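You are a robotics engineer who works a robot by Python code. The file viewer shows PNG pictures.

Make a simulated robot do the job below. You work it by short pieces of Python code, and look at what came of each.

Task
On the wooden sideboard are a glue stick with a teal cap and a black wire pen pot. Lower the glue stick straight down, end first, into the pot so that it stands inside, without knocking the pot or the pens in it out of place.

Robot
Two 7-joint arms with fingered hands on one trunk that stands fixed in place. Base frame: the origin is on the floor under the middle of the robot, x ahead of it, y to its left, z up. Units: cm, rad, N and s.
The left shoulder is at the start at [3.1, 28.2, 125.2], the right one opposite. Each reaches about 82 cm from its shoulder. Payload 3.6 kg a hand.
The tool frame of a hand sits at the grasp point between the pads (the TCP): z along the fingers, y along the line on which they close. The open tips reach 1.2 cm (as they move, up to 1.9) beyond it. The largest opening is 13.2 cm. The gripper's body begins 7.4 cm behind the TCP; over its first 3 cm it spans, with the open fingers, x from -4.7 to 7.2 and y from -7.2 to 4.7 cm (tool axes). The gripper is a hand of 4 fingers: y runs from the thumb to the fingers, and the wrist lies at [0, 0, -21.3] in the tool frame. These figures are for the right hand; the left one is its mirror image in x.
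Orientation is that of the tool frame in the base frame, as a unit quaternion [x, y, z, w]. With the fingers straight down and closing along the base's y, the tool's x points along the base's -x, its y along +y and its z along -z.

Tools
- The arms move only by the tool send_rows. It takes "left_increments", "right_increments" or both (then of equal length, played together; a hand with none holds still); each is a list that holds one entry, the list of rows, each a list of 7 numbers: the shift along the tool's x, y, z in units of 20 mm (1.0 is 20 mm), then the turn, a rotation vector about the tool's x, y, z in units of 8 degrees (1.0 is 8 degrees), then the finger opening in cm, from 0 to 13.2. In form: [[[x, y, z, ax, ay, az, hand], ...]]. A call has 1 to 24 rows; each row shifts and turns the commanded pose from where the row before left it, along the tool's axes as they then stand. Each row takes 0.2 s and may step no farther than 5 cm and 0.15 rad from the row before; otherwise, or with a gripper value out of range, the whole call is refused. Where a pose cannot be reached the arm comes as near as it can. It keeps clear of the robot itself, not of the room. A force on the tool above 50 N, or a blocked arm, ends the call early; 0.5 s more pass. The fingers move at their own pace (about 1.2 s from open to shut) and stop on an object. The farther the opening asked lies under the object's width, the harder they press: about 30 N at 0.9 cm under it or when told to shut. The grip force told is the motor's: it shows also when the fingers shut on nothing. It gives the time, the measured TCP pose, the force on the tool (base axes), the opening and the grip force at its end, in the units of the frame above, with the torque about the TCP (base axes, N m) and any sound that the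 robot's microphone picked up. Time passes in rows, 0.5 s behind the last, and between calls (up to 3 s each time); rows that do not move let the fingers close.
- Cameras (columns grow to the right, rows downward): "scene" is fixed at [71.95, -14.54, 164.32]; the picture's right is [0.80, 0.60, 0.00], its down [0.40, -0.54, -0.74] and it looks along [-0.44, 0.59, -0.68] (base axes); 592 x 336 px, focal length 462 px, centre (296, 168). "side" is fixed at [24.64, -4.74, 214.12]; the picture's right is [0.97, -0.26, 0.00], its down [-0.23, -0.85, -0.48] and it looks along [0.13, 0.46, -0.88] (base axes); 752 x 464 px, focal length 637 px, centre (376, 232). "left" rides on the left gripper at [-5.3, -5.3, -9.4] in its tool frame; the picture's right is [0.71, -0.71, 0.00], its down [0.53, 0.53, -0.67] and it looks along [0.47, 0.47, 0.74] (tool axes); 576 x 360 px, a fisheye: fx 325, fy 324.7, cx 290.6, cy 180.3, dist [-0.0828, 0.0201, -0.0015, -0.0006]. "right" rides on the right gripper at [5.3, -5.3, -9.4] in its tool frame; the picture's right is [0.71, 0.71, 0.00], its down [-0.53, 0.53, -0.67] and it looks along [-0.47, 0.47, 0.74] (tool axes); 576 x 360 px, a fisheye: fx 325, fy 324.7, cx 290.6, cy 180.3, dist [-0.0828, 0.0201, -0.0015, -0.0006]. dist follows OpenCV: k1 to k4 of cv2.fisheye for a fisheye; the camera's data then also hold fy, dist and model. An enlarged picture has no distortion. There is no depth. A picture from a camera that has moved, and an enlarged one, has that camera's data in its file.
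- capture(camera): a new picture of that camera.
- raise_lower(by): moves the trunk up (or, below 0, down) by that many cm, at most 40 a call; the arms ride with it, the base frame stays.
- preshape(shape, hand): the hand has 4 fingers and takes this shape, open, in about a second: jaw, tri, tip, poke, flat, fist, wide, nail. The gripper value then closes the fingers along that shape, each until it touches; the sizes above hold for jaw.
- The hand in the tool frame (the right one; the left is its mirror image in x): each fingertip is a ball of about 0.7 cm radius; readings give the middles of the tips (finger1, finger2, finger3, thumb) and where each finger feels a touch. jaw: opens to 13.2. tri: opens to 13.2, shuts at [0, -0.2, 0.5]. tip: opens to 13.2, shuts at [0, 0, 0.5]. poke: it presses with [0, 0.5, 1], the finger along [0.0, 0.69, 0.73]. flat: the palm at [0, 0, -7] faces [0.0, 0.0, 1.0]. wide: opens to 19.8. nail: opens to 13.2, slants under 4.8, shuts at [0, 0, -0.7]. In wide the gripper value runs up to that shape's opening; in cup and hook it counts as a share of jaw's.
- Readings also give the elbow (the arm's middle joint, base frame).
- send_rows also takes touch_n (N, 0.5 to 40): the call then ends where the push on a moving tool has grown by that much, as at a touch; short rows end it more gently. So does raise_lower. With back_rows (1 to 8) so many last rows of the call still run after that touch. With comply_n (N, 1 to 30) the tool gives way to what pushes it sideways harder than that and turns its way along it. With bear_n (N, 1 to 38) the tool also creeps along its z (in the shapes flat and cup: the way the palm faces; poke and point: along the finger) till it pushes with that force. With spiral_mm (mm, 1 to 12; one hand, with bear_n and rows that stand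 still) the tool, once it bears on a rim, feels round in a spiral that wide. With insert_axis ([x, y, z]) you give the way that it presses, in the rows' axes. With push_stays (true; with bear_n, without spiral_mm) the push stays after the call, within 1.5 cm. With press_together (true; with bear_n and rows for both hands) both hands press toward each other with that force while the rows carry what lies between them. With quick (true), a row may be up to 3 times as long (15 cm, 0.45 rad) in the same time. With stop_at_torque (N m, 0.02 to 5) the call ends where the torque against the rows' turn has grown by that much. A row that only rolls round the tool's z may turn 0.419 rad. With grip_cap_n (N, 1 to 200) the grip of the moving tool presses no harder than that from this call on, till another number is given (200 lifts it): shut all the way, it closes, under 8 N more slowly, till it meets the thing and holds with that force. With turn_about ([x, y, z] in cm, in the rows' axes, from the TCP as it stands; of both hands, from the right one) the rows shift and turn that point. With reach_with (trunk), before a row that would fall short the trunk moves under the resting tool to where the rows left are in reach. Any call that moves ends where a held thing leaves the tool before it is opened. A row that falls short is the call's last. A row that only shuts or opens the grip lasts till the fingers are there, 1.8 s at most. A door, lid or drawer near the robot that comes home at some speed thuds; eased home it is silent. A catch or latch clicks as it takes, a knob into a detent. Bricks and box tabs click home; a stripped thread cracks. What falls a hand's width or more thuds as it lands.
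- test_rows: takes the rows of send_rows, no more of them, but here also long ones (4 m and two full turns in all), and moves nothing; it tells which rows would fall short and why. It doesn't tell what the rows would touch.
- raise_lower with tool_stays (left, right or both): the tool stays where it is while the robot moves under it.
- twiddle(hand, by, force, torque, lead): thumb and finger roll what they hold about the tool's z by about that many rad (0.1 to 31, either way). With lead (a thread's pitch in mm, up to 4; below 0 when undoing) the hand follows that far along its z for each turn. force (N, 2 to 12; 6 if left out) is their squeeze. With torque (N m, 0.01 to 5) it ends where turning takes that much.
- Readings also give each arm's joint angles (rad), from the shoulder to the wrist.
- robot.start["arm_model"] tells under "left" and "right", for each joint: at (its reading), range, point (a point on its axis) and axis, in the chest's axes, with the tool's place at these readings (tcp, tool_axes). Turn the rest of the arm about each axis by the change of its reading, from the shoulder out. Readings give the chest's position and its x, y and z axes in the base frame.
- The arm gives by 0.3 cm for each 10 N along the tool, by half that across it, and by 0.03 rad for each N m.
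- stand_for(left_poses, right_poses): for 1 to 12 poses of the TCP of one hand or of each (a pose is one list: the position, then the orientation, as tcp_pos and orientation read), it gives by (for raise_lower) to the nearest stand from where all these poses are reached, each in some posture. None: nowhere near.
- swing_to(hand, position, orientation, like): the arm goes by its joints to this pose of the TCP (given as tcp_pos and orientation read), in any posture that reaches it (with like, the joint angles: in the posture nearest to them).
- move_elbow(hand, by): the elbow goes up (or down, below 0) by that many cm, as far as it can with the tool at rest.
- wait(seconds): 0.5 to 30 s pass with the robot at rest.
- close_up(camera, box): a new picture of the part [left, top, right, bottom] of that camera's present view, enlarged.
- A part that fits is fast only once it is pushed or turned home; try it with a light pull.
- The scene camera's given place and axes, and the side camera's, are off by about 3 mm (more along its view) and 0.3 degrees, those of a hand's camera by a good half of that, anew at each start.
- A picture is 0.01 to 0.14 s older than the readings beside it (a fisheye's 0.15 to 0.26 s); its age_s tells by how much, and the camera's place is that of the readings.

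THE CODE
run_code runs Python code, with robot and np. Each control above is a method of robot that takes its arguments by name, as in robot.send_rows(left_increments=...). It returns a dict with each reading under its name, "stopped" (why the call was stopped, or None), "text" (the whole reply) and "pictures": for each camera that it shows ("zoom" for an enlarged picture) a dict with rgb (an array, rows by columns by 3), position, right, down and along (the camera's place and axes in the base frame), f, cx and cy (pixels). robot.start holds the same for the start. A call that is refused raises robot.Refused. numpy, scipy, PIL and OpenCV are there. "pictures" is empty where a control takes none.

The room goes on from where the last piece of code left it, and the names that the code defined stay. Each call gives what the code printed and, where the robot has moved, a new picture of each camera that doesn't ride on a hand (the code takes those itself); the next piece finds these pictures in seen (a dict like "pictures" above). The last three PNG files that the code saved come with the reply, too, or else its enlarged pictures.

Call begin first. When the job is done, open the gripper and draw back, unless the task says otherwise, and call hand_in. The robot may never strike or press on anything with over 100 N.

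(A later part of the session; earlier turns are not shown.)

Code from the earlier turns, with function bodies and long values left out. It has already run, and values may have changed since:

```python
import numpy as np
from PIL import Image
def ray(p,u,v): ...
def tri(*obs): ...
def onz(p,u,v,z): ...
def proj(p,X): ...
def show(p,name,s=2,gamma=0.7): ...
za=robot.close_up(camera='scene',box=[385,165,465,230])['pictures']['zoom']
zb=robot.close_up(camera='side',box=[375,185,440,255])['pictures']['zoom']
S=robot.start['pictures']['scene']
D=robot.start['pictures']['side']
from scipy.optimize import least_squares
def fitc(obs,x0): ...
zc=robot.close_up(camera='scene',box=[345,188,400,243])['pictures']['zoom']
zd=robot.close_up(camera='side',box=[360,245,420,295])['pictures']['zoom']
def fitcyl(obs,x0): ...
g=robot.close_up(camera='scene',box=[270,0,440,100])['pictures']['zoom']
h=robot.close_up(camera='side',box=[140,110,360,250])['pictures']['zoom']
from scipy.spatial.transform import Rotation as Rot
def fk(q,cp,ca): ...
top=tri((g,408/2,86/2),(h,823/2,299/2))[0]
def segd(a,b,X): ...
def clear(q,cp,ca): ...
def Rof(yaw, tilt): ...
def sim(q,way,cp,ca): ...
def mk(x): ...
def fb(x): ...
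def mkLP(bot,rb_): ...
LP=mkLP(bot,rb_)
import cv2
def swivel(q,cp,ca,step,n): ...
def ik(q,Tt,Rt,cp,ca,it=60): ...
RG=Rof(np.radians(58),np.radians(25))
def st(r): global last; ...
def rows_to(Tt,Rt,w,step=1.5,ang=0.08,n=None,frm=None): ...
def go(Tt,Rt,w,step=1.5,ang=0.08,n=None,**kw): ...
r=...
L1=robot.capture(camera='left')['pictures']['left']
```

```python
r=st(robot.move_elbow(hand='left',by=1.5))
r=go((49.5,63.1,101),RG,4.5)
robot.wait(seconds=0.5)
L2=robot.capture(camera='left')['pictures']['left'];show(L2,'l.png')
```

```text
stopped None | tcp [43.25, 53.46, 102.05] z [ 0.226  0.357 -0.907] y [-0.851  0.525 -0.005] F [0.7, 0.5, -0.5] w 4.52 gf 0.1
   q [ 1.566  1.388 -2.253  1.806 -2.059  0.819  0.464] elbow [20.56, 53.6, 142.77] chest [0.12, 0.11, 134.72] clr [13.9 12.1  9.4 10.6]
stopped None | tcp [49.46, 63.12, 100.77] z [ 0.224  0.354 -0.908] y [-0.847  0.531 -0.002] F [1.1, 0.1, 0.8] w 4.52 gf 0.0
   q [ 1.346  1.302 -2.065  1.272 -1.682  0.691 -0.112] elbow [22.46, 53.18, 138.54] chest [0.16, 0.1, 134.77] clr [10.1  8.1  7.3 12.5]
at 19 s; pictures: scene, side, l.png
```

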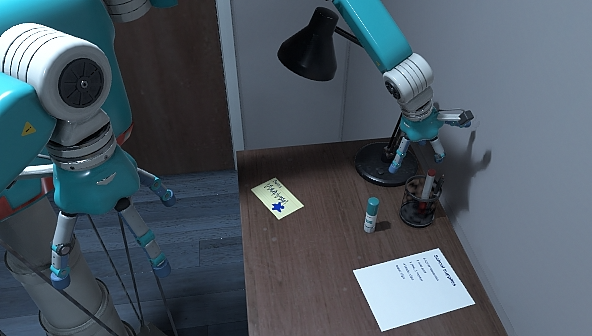

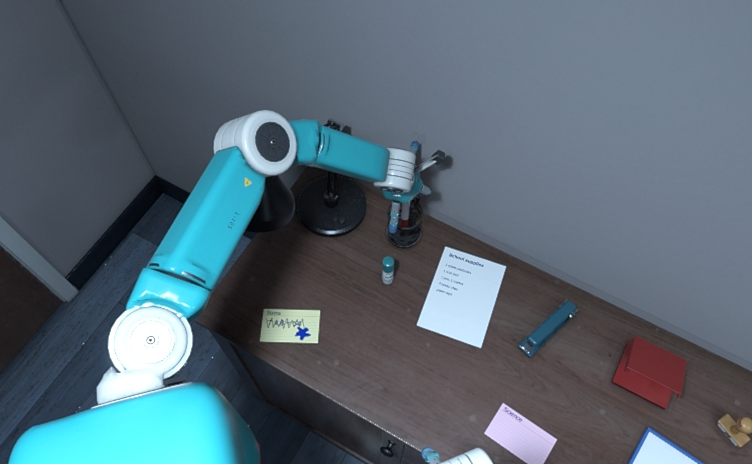

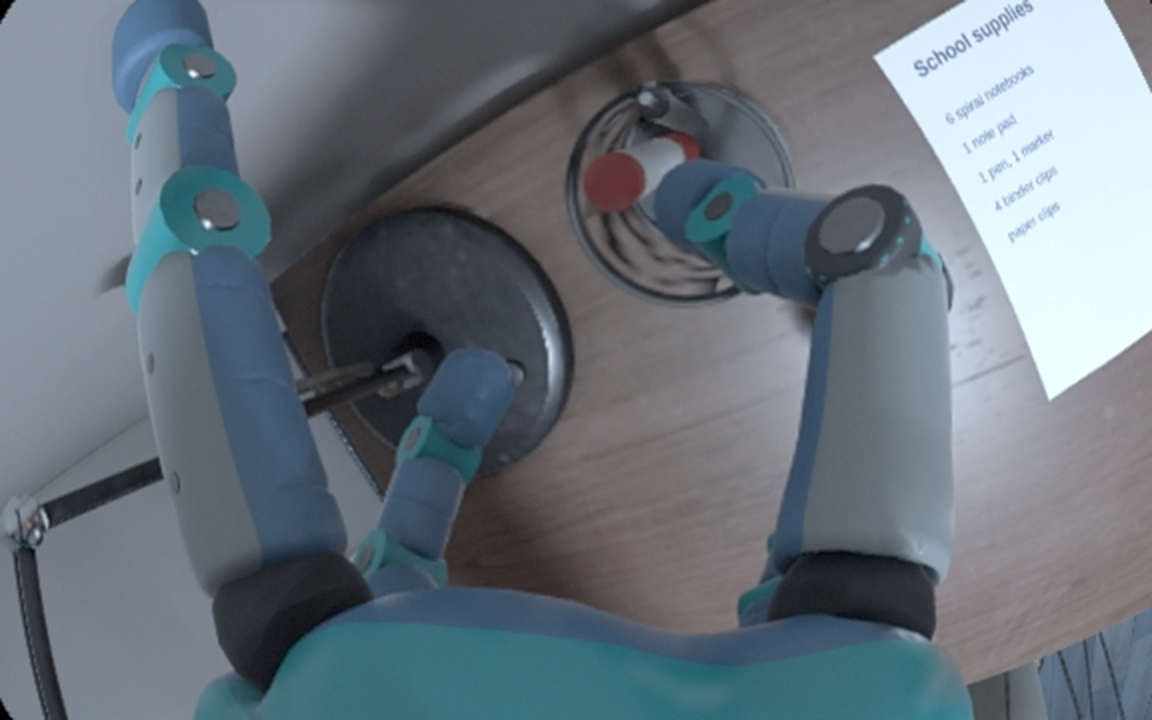

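```python
def circ(c,rad,n=40):
    a=np.linspace(0,2*np.pi,n,endpoint=False);return np.array(c)+rad*np.stack([np.cos(a),np.sin(a),0*a],1)
def over(p,pts,name,s=2,crop=None,gamma=0.7):
    im=(255*(p['rgb']/255.)**gamma).astype(np.uint8)
    im=cv2.resize(im,None,fx=s,fy=s,interpolation=cv2.INTER_CUBIC)
    for P_,col in zip(pts,[(255,0,0),(0,255,0),(255,255,0),(255,0,255),(0,255,255),(255,128,0)]*3):
        for u,v in proj(p,P_): cv2.circle(im,(int(round(u*s)),int(round(v*s))),1,col,-1)
    if crop: im=im[crop[1]*s:crop[3]*s,crop[0]*s:crop[2]*s]
    Image.fromarray(im).save(name)
over(L2,[circ((50.27,64.42,88.43),4.02),circ((50.79,65.8,92.7),0.88,16),np.array([[53.49,65.56,93.29]])],'o1.png',5,(260,20,430,170))
print('marker',tri((L2,614/2,182/2),(za,664/2,66/2),(zb,738/2,167/2)),onz(L2,614/2,182/2,92.7))
print('pen',tri((L2,648/2,98/2),(za,779/2,105/2),(zb,899/2,128/2)),onz(L2,648/2,98/2,93.3))
r=go((43.2,53.5,100),RG,4.5)
r=go((43.2,53.5,94),RG,4.5,step=1)
robot.wait(seconds=0.5)
L3=robot.capture(camera='left')['pictures']['left']
over(L3,[circ((43.2,53.5,88.2),1.24,20),circ((43.2,53.5,78.5),1.24,20)],'o2.png',2)
```

```text
marker (array([50.78, 65.07, 93.5 ]), [0.28, 0.21, 0.4]) [50.59 64.95 92.7 ]
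pen (array([53.48, 64.72, 94.11]), [0.29, 0.2, 0.43]) [53.43 64.58 93.3 ]
stopped None | tcp [43.18, 53.54, 100.22] z [ 0.221  0.363 -0.905] y [-0.848  0.529  0.006] F [0.1, -0.2, -0.3] w 4.52 gf 0.0
   q [ 1.438  1.386 -2.128  1.78  -2.098  0.852  0.449] elbow [20.55, 54.34, 140.7] chest [0.14, -0.08, 134.64] clr [11.9 10.   8.  10.6]
stopped None | tcp [43.25, 53.42, 93.76] z [ 0.224  0.358 -0.906] y [-0.848  0.53   0.001] F [0.3, 0.0, -0.5] w 4.52 gf 0.0
   q [ 1.293  1.257 -2.124  1.644 -2.183  0.749  0.555] elbow [22.9, 52.79, 136.73] chest [0.14, -0.13, 134.77] clr [ 8.9  7.   6.4 10.7]
at 23 s; pictures: scene, side, o1.png, o2.png
```

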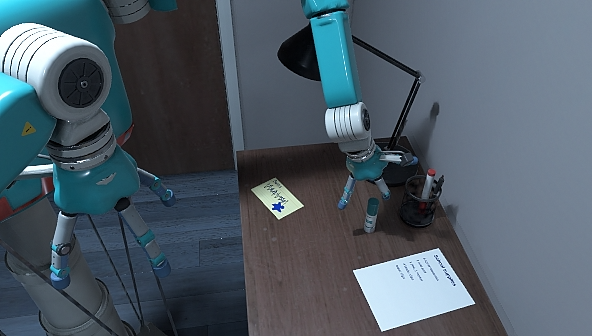

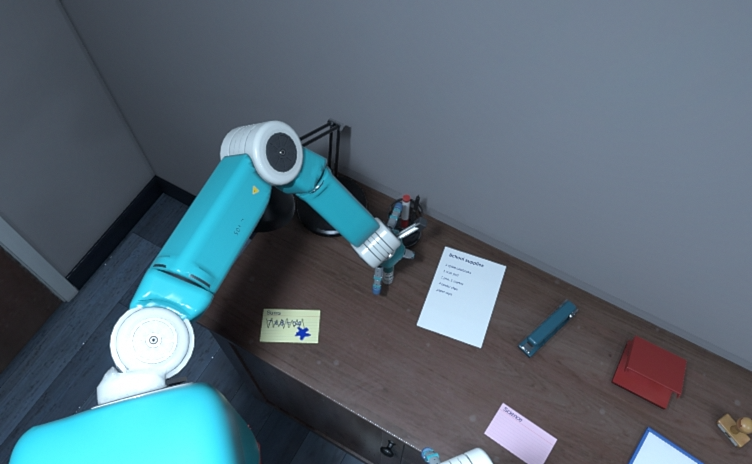

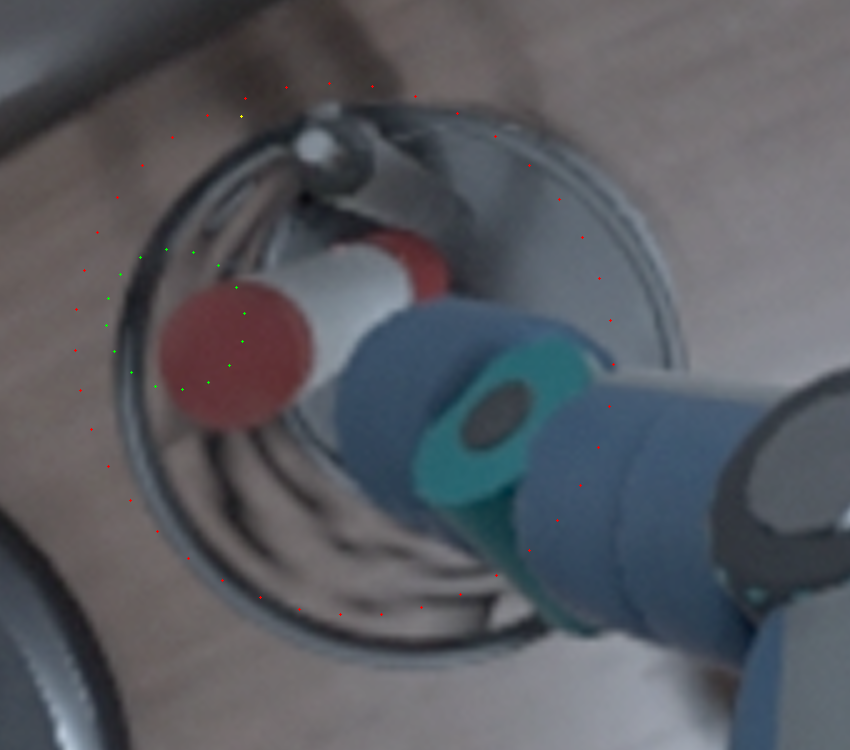

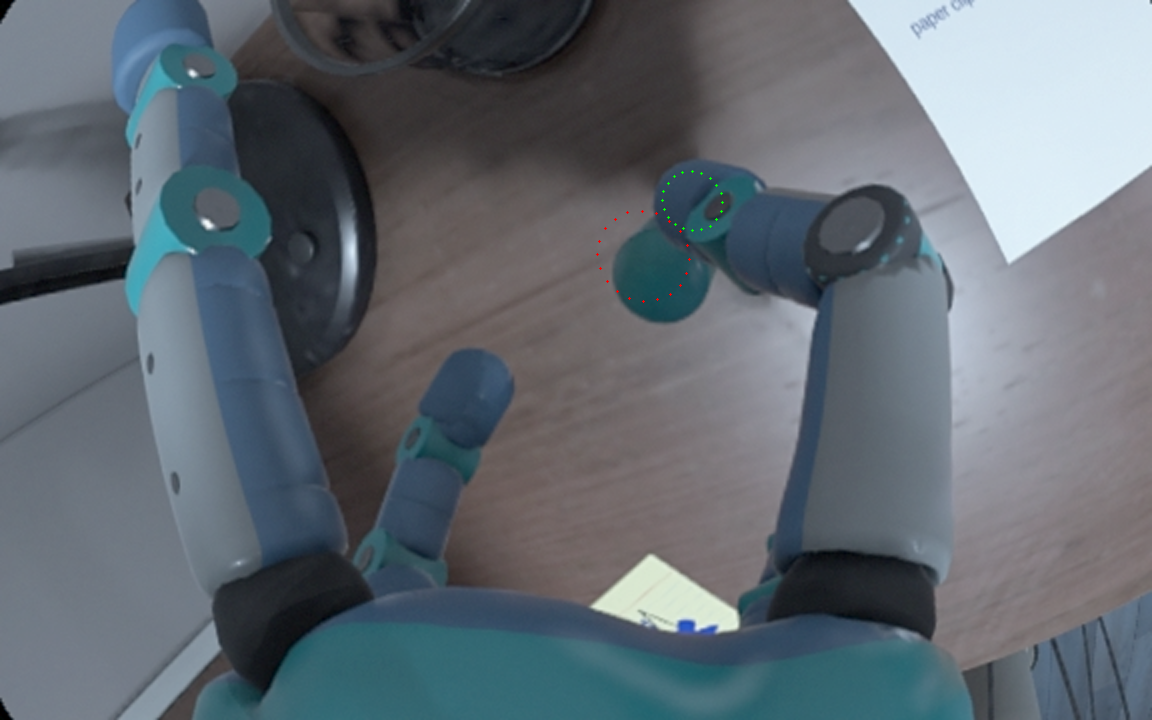

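```python
def tips(r):
    Rm=Rot.from_quat(r['left_orientation']).as_matrix();return np.array(r['left_fingertips'])@Rm.T+r['left_tcp_pos']
r=st(robot.wait(seconds=0.5));print(r['left_fingertips']);print(tips(r).round(2))
def ball(c,p,rad=0.7,n=14):
    o=np.array(p['position']);d=(c-o)/np.linalg.norm(c-o);e1=np.cross(d,[0.1,0.2,1]);e1/=np.linalg.norm(e1);e2=np.cross(d,e1)
    return np.array([c+rad*(np.cos(a)*e1+np.sin(a)*e2) for a in np.linspace(0,2*np.pi,n,endpoint=False)])
a3=robot.close_up(camera='scene',box=[325,140,455,240])['pictures']['zoom']
b3=robot.close_up(camera='side',box=[355,190,440,300])['pictures']['zoom']
over(a3,[ball(c,a3) for c in tips(r)],'o1.png',2)
over(b3,[ball(c,b3) for c in tips(r)],'o2.png',2)
c3=robot.close_up(camera='left',box=[190,50,400,230])['pictures']['zoom']
over(c3,[ball(c,c3,n=30) for c in tips(r)],'o3.png',2)
print({a:b for a,b in c3.items() if a!='rgb'})
print('paper corner',tri((L1,959/2,227/2),(L2,1050/2,401/2),(L3,1009/2,264/2)))
print('lamp button',tri((L1,396/2,210/2),(L3,300/2,246/2)))
print('note corner',tri((L1,676/2,471/2),(L3,651/2,554/2)))
```

```text
stopped None | tcp [43.23, 53.41, 93.78] z [ 0.224  0.358 -0.906] y [-0.848  0.53   0.001] F [0.0, 0.1, 1.2] w 4.52 gf 0.1
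   q [ 1.293  1.257 -2.124  1.644 -2.183  0.75   0.555] elbow [22.9, 52.79, 136.73] chest [0.13, -0.13, 134.77] clr [ 8.9  7.   6.4 10.7]
[[-9.31, -0.02, -0.56], [-0.01, 2.88, 0.52], [8.97, -0.01, -0.45], [-0.01, -2.82, 0.57]]
[[47.6  60.35 98.22]
 [40.91 55.13 93.31]
 [38.82 46.35 90.4 ]
 [45.75 52.13 93.27]]
{'position': array([ 48.26,  51.42, 104.55]), 'right': array([ 0.2588, -0.9191, -0.2969]), 'down': array([-0.8484, -0.3632,  0.385 ]), 'along': array([-0.4617,  0.1522, -0.8738]), 'f': 790.0, 'cx': 274.4, 'cy': 403.2, 'age_s': 0.233}
paper corner (array([46.37, 40.22, 79.84]), [0.06, 0.02, 0.06])
lamp button (array([37.5 , 68.14, 84.05]), [0.11, 0.11])
note corner (array([26.46, 49.35, 79.89]), [0.07, 0.07])
at 24 s; pictures: scene, side, o1.png, o2.png, o3.png
```

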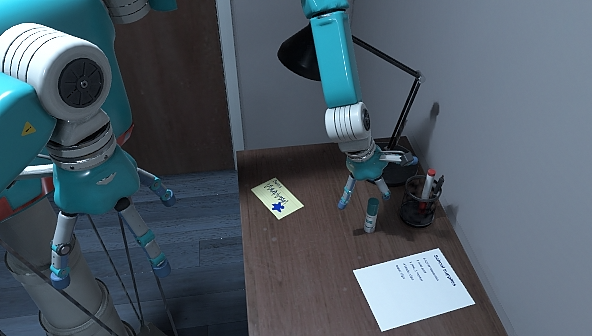

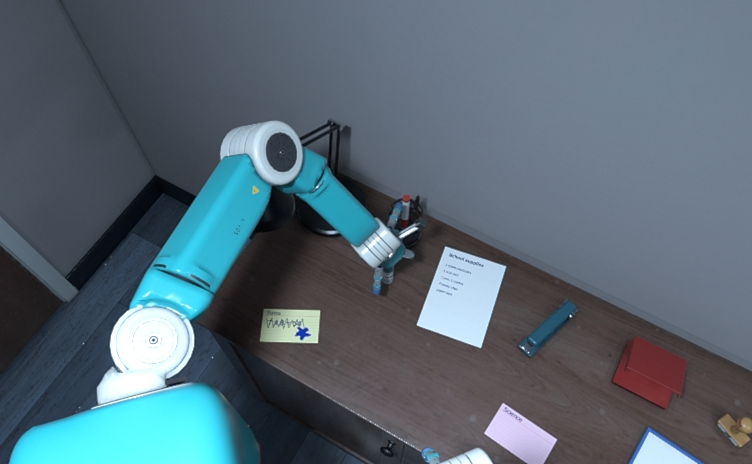

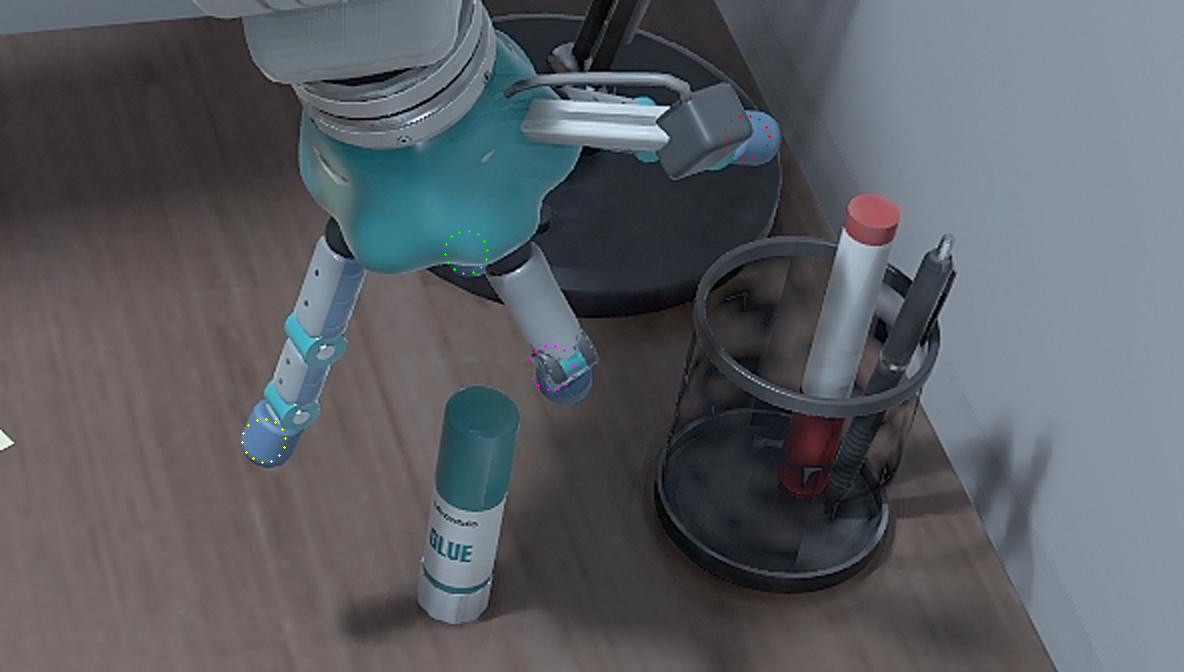

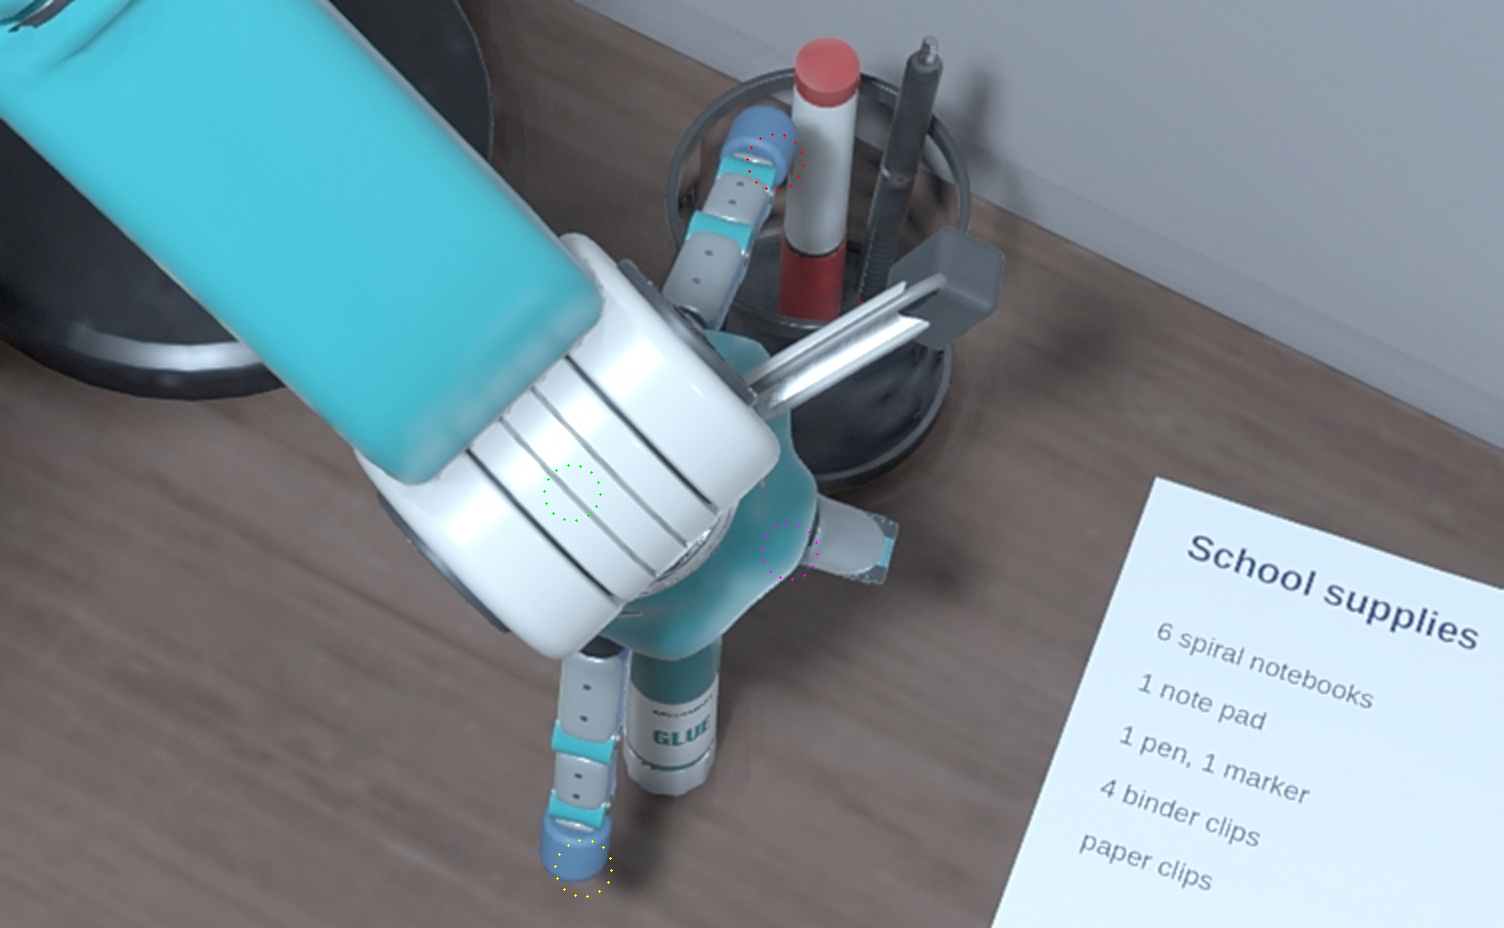

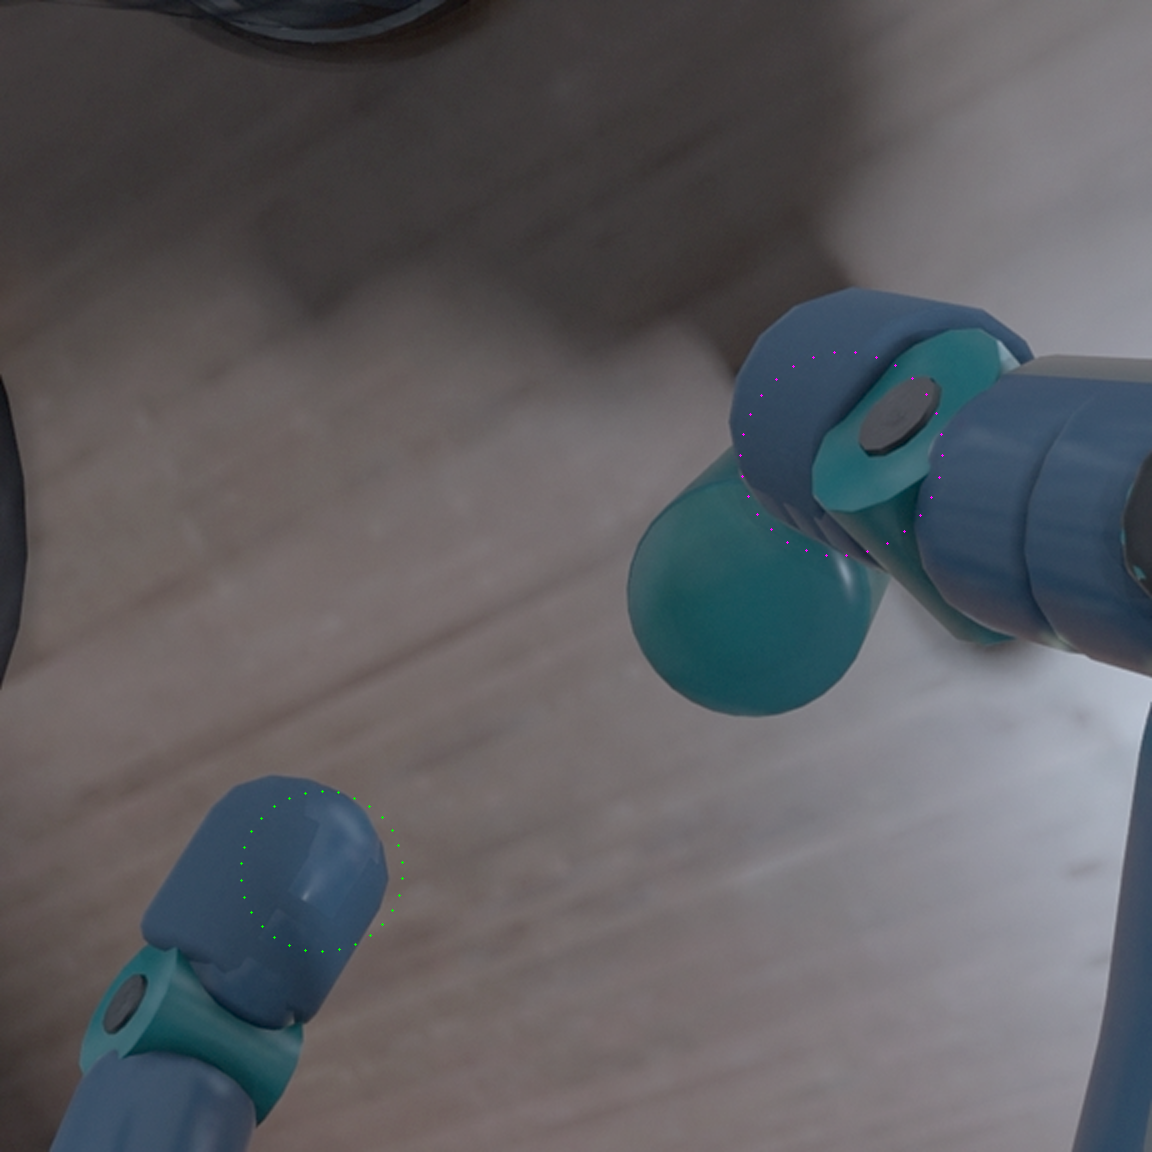

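```python
a4=robot.close_up(camera='scene',box=[240,165,450,285])['pictures']['zoom'];show(a4,'o1.png')
b4=robot.close_up(camera='side',box=[250,185,520,355])['pictures']['zoom'];show(b4,'o2.png')
c4=robot.close_up(camera='left',box=[110,0,330,140])['pictures']['zoom'];show(c4,'o3.png',gamma=0.55)
```

```text
at 24 s; pictures: o1.png, o2.png, o3.png
```

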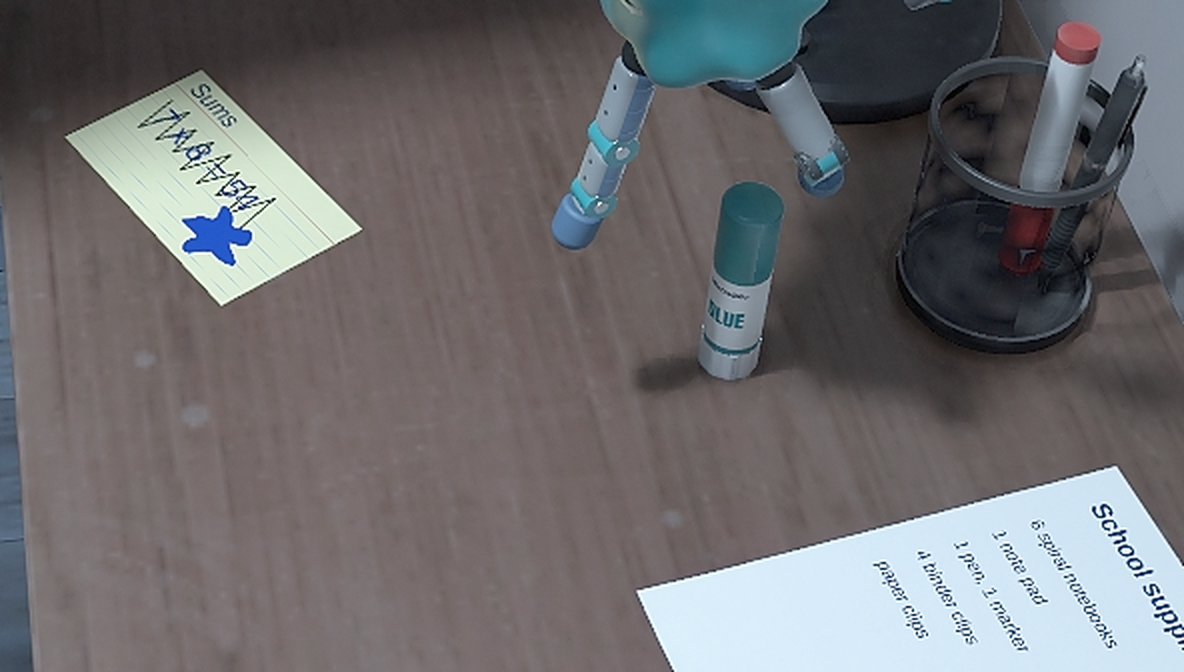

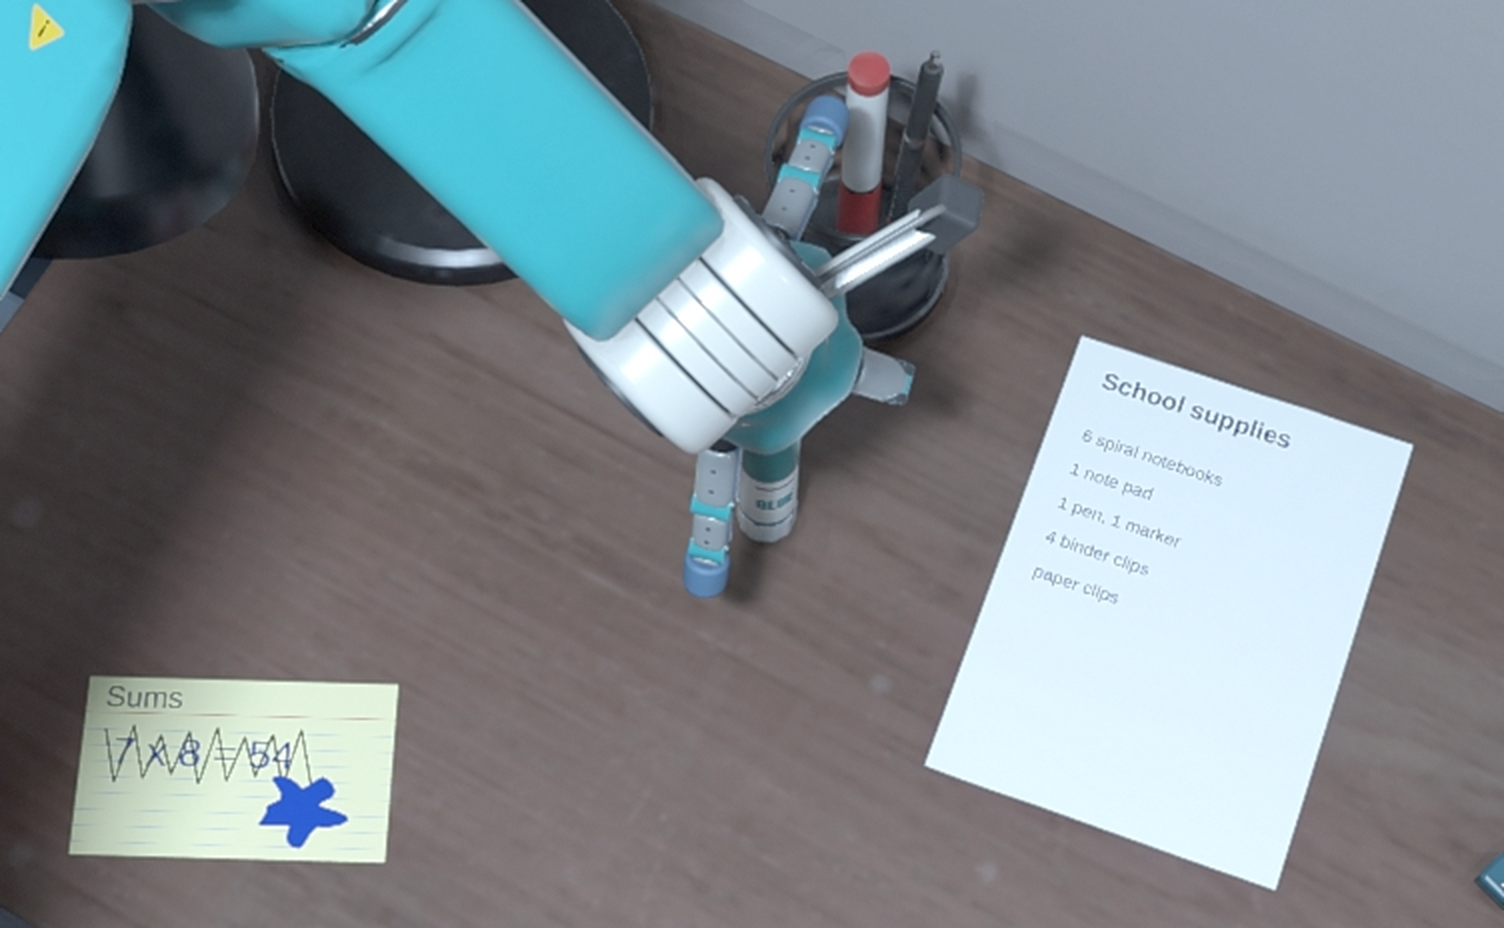

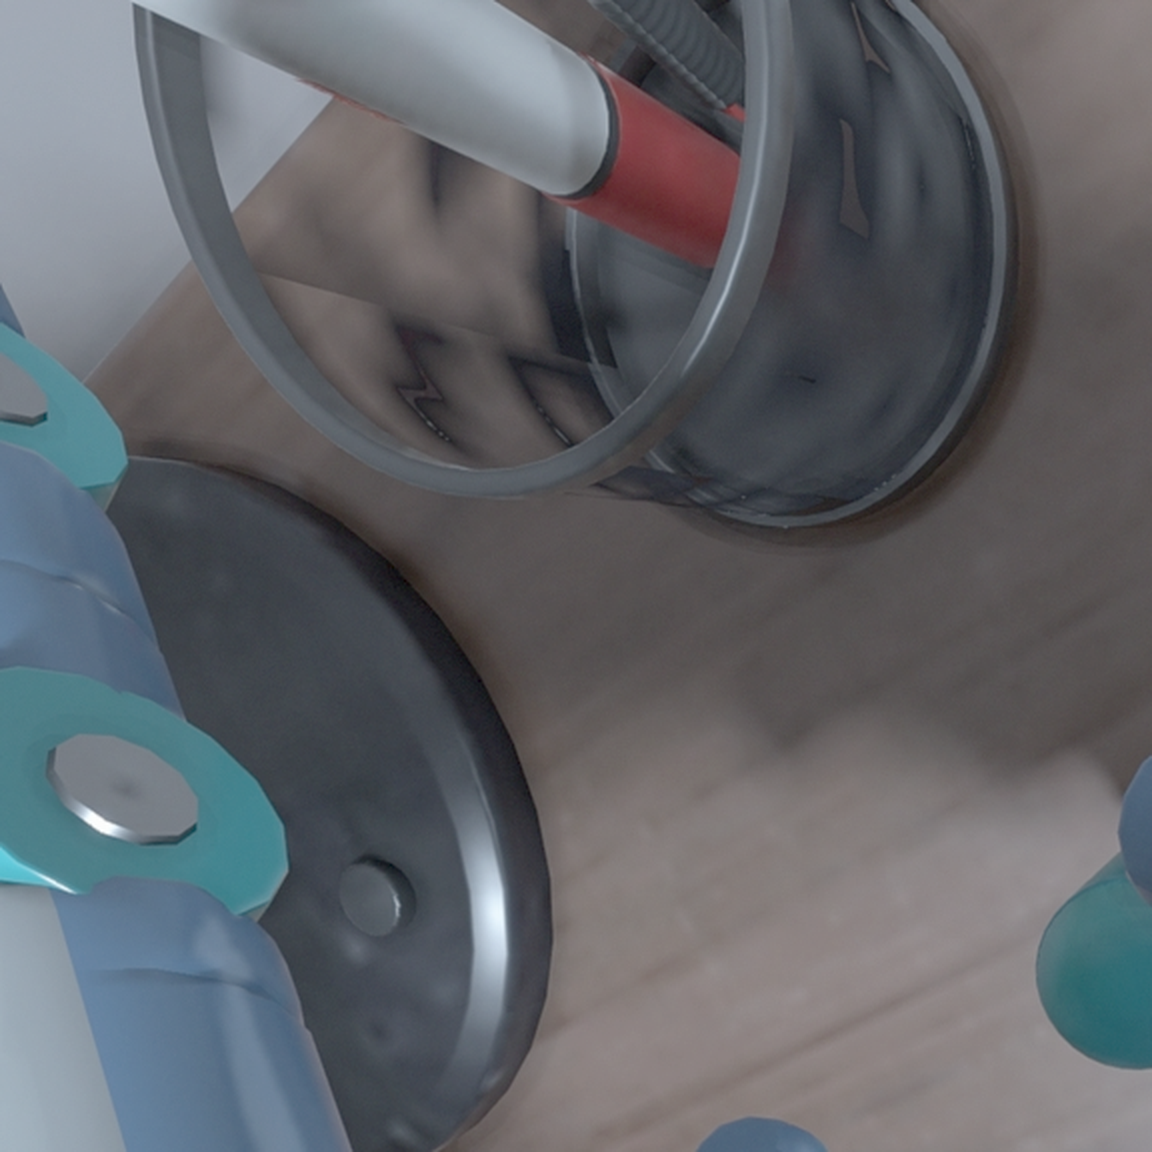

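```python
camid={id(x):'scene' for x in (a3,a4,za,zc,S)};camid.update({id(x):'side' for x in (b3,b4,zb,zd,D)});camid.update({id(x):'hand' for x in (L1,L2,L3,c3,c4)})
def corr(p,e):
    M=np.stack([p['right'],p['down'],p['along']],1).astype(float)
    M2=M@Rot.from_rotvec(np.radians(e[3:])).as_matrix()
    q=dict(p);q['position']=np.array(p['position'])+M@e[:3];q['right'],q['down'],q['along']=M2.T;return q
feats={'pBL':[(a4,637,590),(b4,925,766),(L1,959,227),(L2,1050,401),(L3,1009,264)],
'pTL':[(a4,1116,466),(b4,1082,336),(L2,874,56)],
'pBR':[(b4,1277,890),(L1,1140,107),(S,763,662)],
'nTR':[(a4,362,229),(b4,398,684),(L1,676,471),(L3,651,554)],
'nTL':[(a4,201,70),(b4,90,676),(L1,567,578)],
'nBR':[(a4,222,306),(b4,386,862),(L1,768,540)],
'marker':[(za,664,66),(zb,738,167),(L2,614,182)],
'pen':[(za,779,105),(zb,899,128),(L2,646,97)],
'button':[(za,135,66),(c4,372,899),(L1,394,210)]}
names=list(feats);X0=np.array([tri(*[(p,u/2,v/2) for p,u,v in feats[k]])[0] for k in names])
tp3=tips(r)
known=[(tp3[2],a3,268,442,.2),(tp3[0],a3,755,138,.25),(tp3[2],b3,577,848,.2),(tp3[0],b3,766,138,.25),(tp3[3],a3,564,377,.25),(tp3[1],c3,300,862,.12),(tp3[3],c3,842,410,.2)]
stick_top=[(c3,[(628,590),(650,660),(700,706),(755,717),(820,695),(860,650),(640,545)]),(c4,[(1036,965),(1055,1025),(1100,1060),(1145,1069)])]
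stick_sil=[(zc,[(537,170),(676,180),(520,290),(652,310),(500,425),(628,450)]),(zd,[(615,310),(829,310),(615,450),(819,455),(613,560),(813,570)]),(c3,[(690,488),(730,450),(887,580)])]
rim=[(za,[(397,215),(420,150),(470,118),(540,107),(700,160),(760,250),(740,310),(680,348),(600,360),(520,345),(450,303),(410,260)]),(zb,[(493,370),(520,280),(590,210),(670,178),(810,190),(915,265),(955,380),(925,480),(840,553),(730,577),(620,557),(530,480)]),
 (c4,[(143,30),(163,160),(225,305),(320,425),(440,485),(550,478),(645,412),(720,295),(758,150),(762,30)]),(L2,[(569,190),(585,250),(630,290),(690,303),(740,290),(791,180),(775,130),(735,92),(690,84),(620,100),(582,140)])]
def unpack(x):
    E={'scene':x[0:6],'side':x[6:12],'hand':x[12:18]};return E,x[18:22],x[22:26],x[26:].reshape(-1,3)
def res(x):
    E,stc,rm,X=unpack(x);C=lambda p:corr(p,E[camid[id(p)]]);o=[]
    for k,s_ in (('scene',1),('side',1),('hand',.55)):o+=list(E[k]/(np.array([.3,.3,.5,.3,.3,.3])*s_))
    for k,Xk in zip(names,X):
        for p,u,v in feats[k]:
            a,d=ray(C(p),u/2,v/2);w=Xk-a;o+=list((w-d*(w@d))/0.07)
    o+=list((X[:6,2]-X[:6,2].mean())/0.03)
    for Xk,p,u,v,s_ in known:
        a,d=ray(C(p),u/2,v/2);w=Xk-a;o+=list((w-d*(w@d))/s_)
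    for lst,c,s_ in ((stick_top,stc,.06),(rim,rm,.1)):
        for p,pts in lst:
            cp_=C(p)
            for u,v in pts:
                a,d=ray(cp_,u/2,v/2);Y=a+d*(c[2]-a[2])/d[2];o.append((np.hypot(*(Y[:2]-c[:2]))-c[3])/s_)
    for p,pts in stick_sil:
        cp_=C(p)
        for u,v in pts:
            a,d=ray(cp_,u/2,v/2);n=np.array([-d[1],d[0]]);n/=np.linalg.norm(n);o.append((abs((stc[:2]-a[:2])@n)-stc[3])/.08)
    return np.array(o)
s=least_squares(res,np.r_[np.zeros(18),43.1,52.8,89,1.24,50.2,63.6,89.3,4,X0.ravel()])
E,stc,rm,X=unpack(s.x);print({k:v.round(2) for k,v in E.items()});print('stick',stc.round(2),'rim',rm.round(2));print(dict(zip(names,X.round(2).tolist())));print(np.sqrt((s.fun**2).mean()),np.abs(s.fun).max())
cs=lambda p:corr(p,E['scene']);cd=lambda p:corr(p,E['side']);ch=lambda p:corr(p,E['hand'])
print('dome',tri((cs(zc),607/2,160/2),(cd(zd),722/2,305/2)))
print('stick base',fitc([(cs(zc),np.array([(489,500),(507,530),(555,547),(597,540),(617,515)])/2),(cd(zd),np.array([(618,680),(640,706),(672,725),(730,729),(770,711),(795,688)])/2)],[43.2,53.6,78.5,1.3]))
over(cs(zc),[circ((*stc[:2],z),stc[3],24) for z in (79.7,88.0,89.0)],'o1.png',2)
over(ch(c3),[circ((*stc[:2],z),stc[3],24) for z in (79.7,88.0,89.0)]+[ball(c,c3,n=30) for c in tp3[[1,3]]],'o2.png',2)
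```

```text
{'scene': array([-0.06,  0.06, -0.18,  0.08, -0.14, -0.09]), 'side': array([ 0.05,  0.11, -0.29, -0.19,  0.05,  0.18]), 'hand': array([ 0.07,  0.08,  0.13,  0.1 , -0.07,  0.03])}
stick [43.16 52.7  89.33  1.23] rim [50.17 63.23 89.46  3.99]
{'pBL': [46.29, 40.24, 79.82], 'pTL': [58.69, 57.25, 79.81], 'pBR': [58.31, 31.49, 79.83], 'nTR': [26.41, 49.35, 79.82], 'nTL': [14.22, 53.06, 79.82], 'nBR': [24.2, 42.03, 79.83], 'marker': [50.7, 64.71, 93.63], 'pen': [53.38, 64.4, 94.21], 'button': [36.87, 68.89, 82.84]}
0.43049299681312264 2.1144028096465073
dome (array([43.15, 52.66, 89.32]), [0.01, 0.01])
stick base (array([43.15, 52.71, 79.79,  1.28]), array([-0.03,  0.  , -0.03,  0.02, -0.01,  0.  ,  0.01,  0.02,  0.01,
       -0.01,  0.  ]))
at 24 s; pictures: o1.png, o2.png
```

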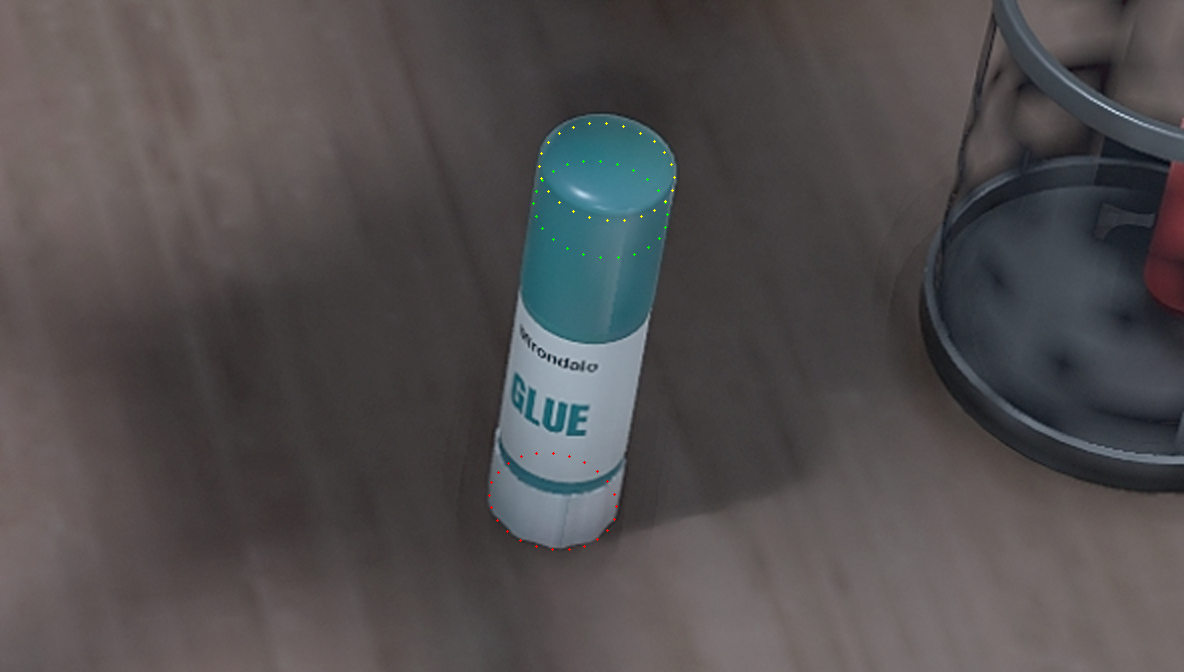

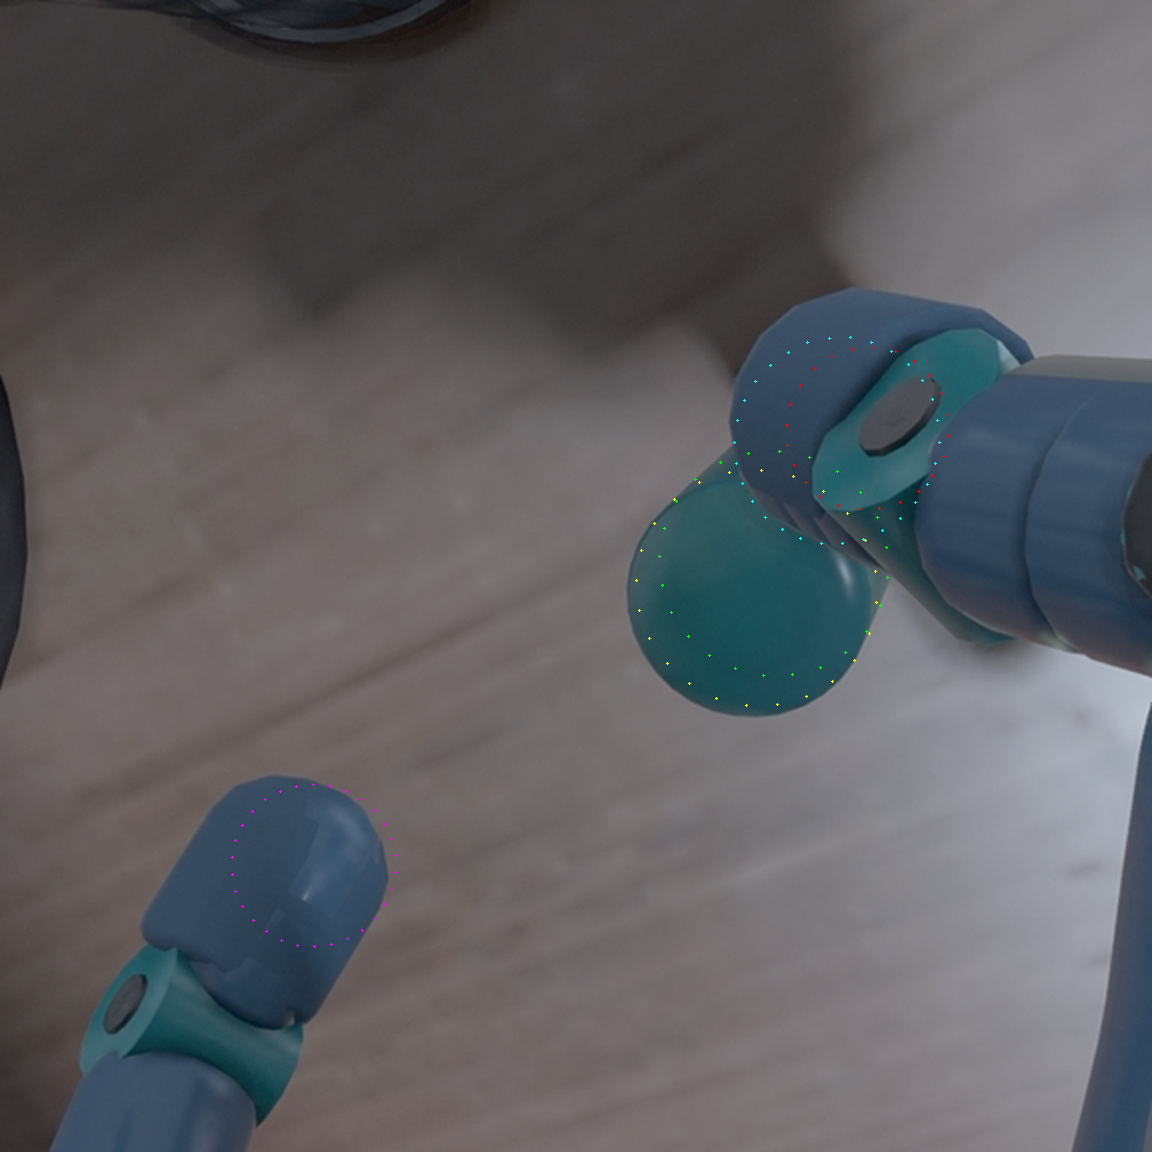

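```python
top2=tri((cs(g),408/2,86/2),(cd(h),823/2,299/2))[0];print(top2-top);LP=LP+(top2-top)
TG=np.array([43.16,52.70,88.65])-0.5*RG[:,2];print(TG)
r=go(TG+[0,0,2.6],RG,4.0,step=0.8)
r=st(robot.move_elbow(hand='left',by=1.5))
r=go(TG+[0,0,0.1],RG,4.0,step=0.5,touch_n=3)
r=st(robot.wait(seconds=0.5));print(r['left_fingertips'],tips(r).round(2))
def look(box_s=[335,170,450,245],box_l=[200,50,400,250],extra=[]):
    a=robot.close_up(camera='scene',box=box_s)['pictures']['zoom'];c=robot.close_up(camera='left',box=box_l)['pictures']['zoom']
    tp=tips(last)[[1,3]]
    over(cs(a),[ball(t,a) for t in tp]+extra,'o1.png',2);over(ch(c),[ball(t,c,n=24) for t in tp]+extra,'o2.png',2)
    return a,c
a5,c5=look(extra=[circ((*stc[:2],89.3),1.23,24)])
```

```text
[ 0.08 -0.79  0.45]
[43.04802322 52.52079969 89.10315389]
stopped None | tcp [43.04, 52.73, 91.87] z [ 0.225  0.357 -0.907] y [-0.848  0.531 -0.001] F [0.3, 0.4, 0.9] w 3.85 gf 0.0
   q [ 1.244  1.208 -2.108  1.614 -2.224  0.747  0.607] elbow [23.55, 52.29, 135.45] chest [0.14, -0.13, 134.77] clr [ 7.2  5.2  5.6 10.7]
stopped None | tcp [43.02, 52.71, 91.85] z [ 0.225  0.357 -0.907] y [-0.848  0.531 -0.001] F [0.1, -0.1, 0.5] w 3.93 gf 0.0
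   q [ 1.337  1.141 -2.285  1.593 -2.215  0.66   0.707] elbow [25.46, 50.79, 136.42] chest [0.01, -0.05, 135.26] clr [ 9.4  7.4  7.5 10.6]
stopped None | tcp [43.11, 52.39, 89.15] z [ 0.225  0.357 -0.907] y [-0.848  0.531 -0.001] F [0.1, 0.0, 0.1] w 3.93 gf 0.0
   q [ 1.185  1.114 -2.136  1.51  -2.255  0.688  0.672] elbow [25.21, 50.72, 133.44] chest [0.11, -0.04, 135.75] clr [ 6.9  4.9  6.1 11.1]
stopped None | tcp [43.09, 52.42, 89.14] z [ 0.224  0.358 -0.906] y [-0.848  0.53   0.001] F [0.2, 0.1, 0.0] w 3.93 gf 0.1
   q [ 1.185  1.114 -2.136  1.51  -2.255  0.688  0.672] elbow [24.7, 50.98, 133.59] chest [0.11, -0.03, 135.75] clr [ 6.9  4.9  6.1 11.1]
[[-9.19, -0.03, -0.63], [0.06, 2.65, 0.47], [9.34, 0.02, -0.66], [0.03, -2.62, 0.5]] [[47.39 59.24 93.59]
 [40.92 53.95 88.69]
 [38.43 45.02 85.79]
 [45.41 51.19 88.67]]
at 28 s; pictures: scene, side, o1.png, o2.png
```

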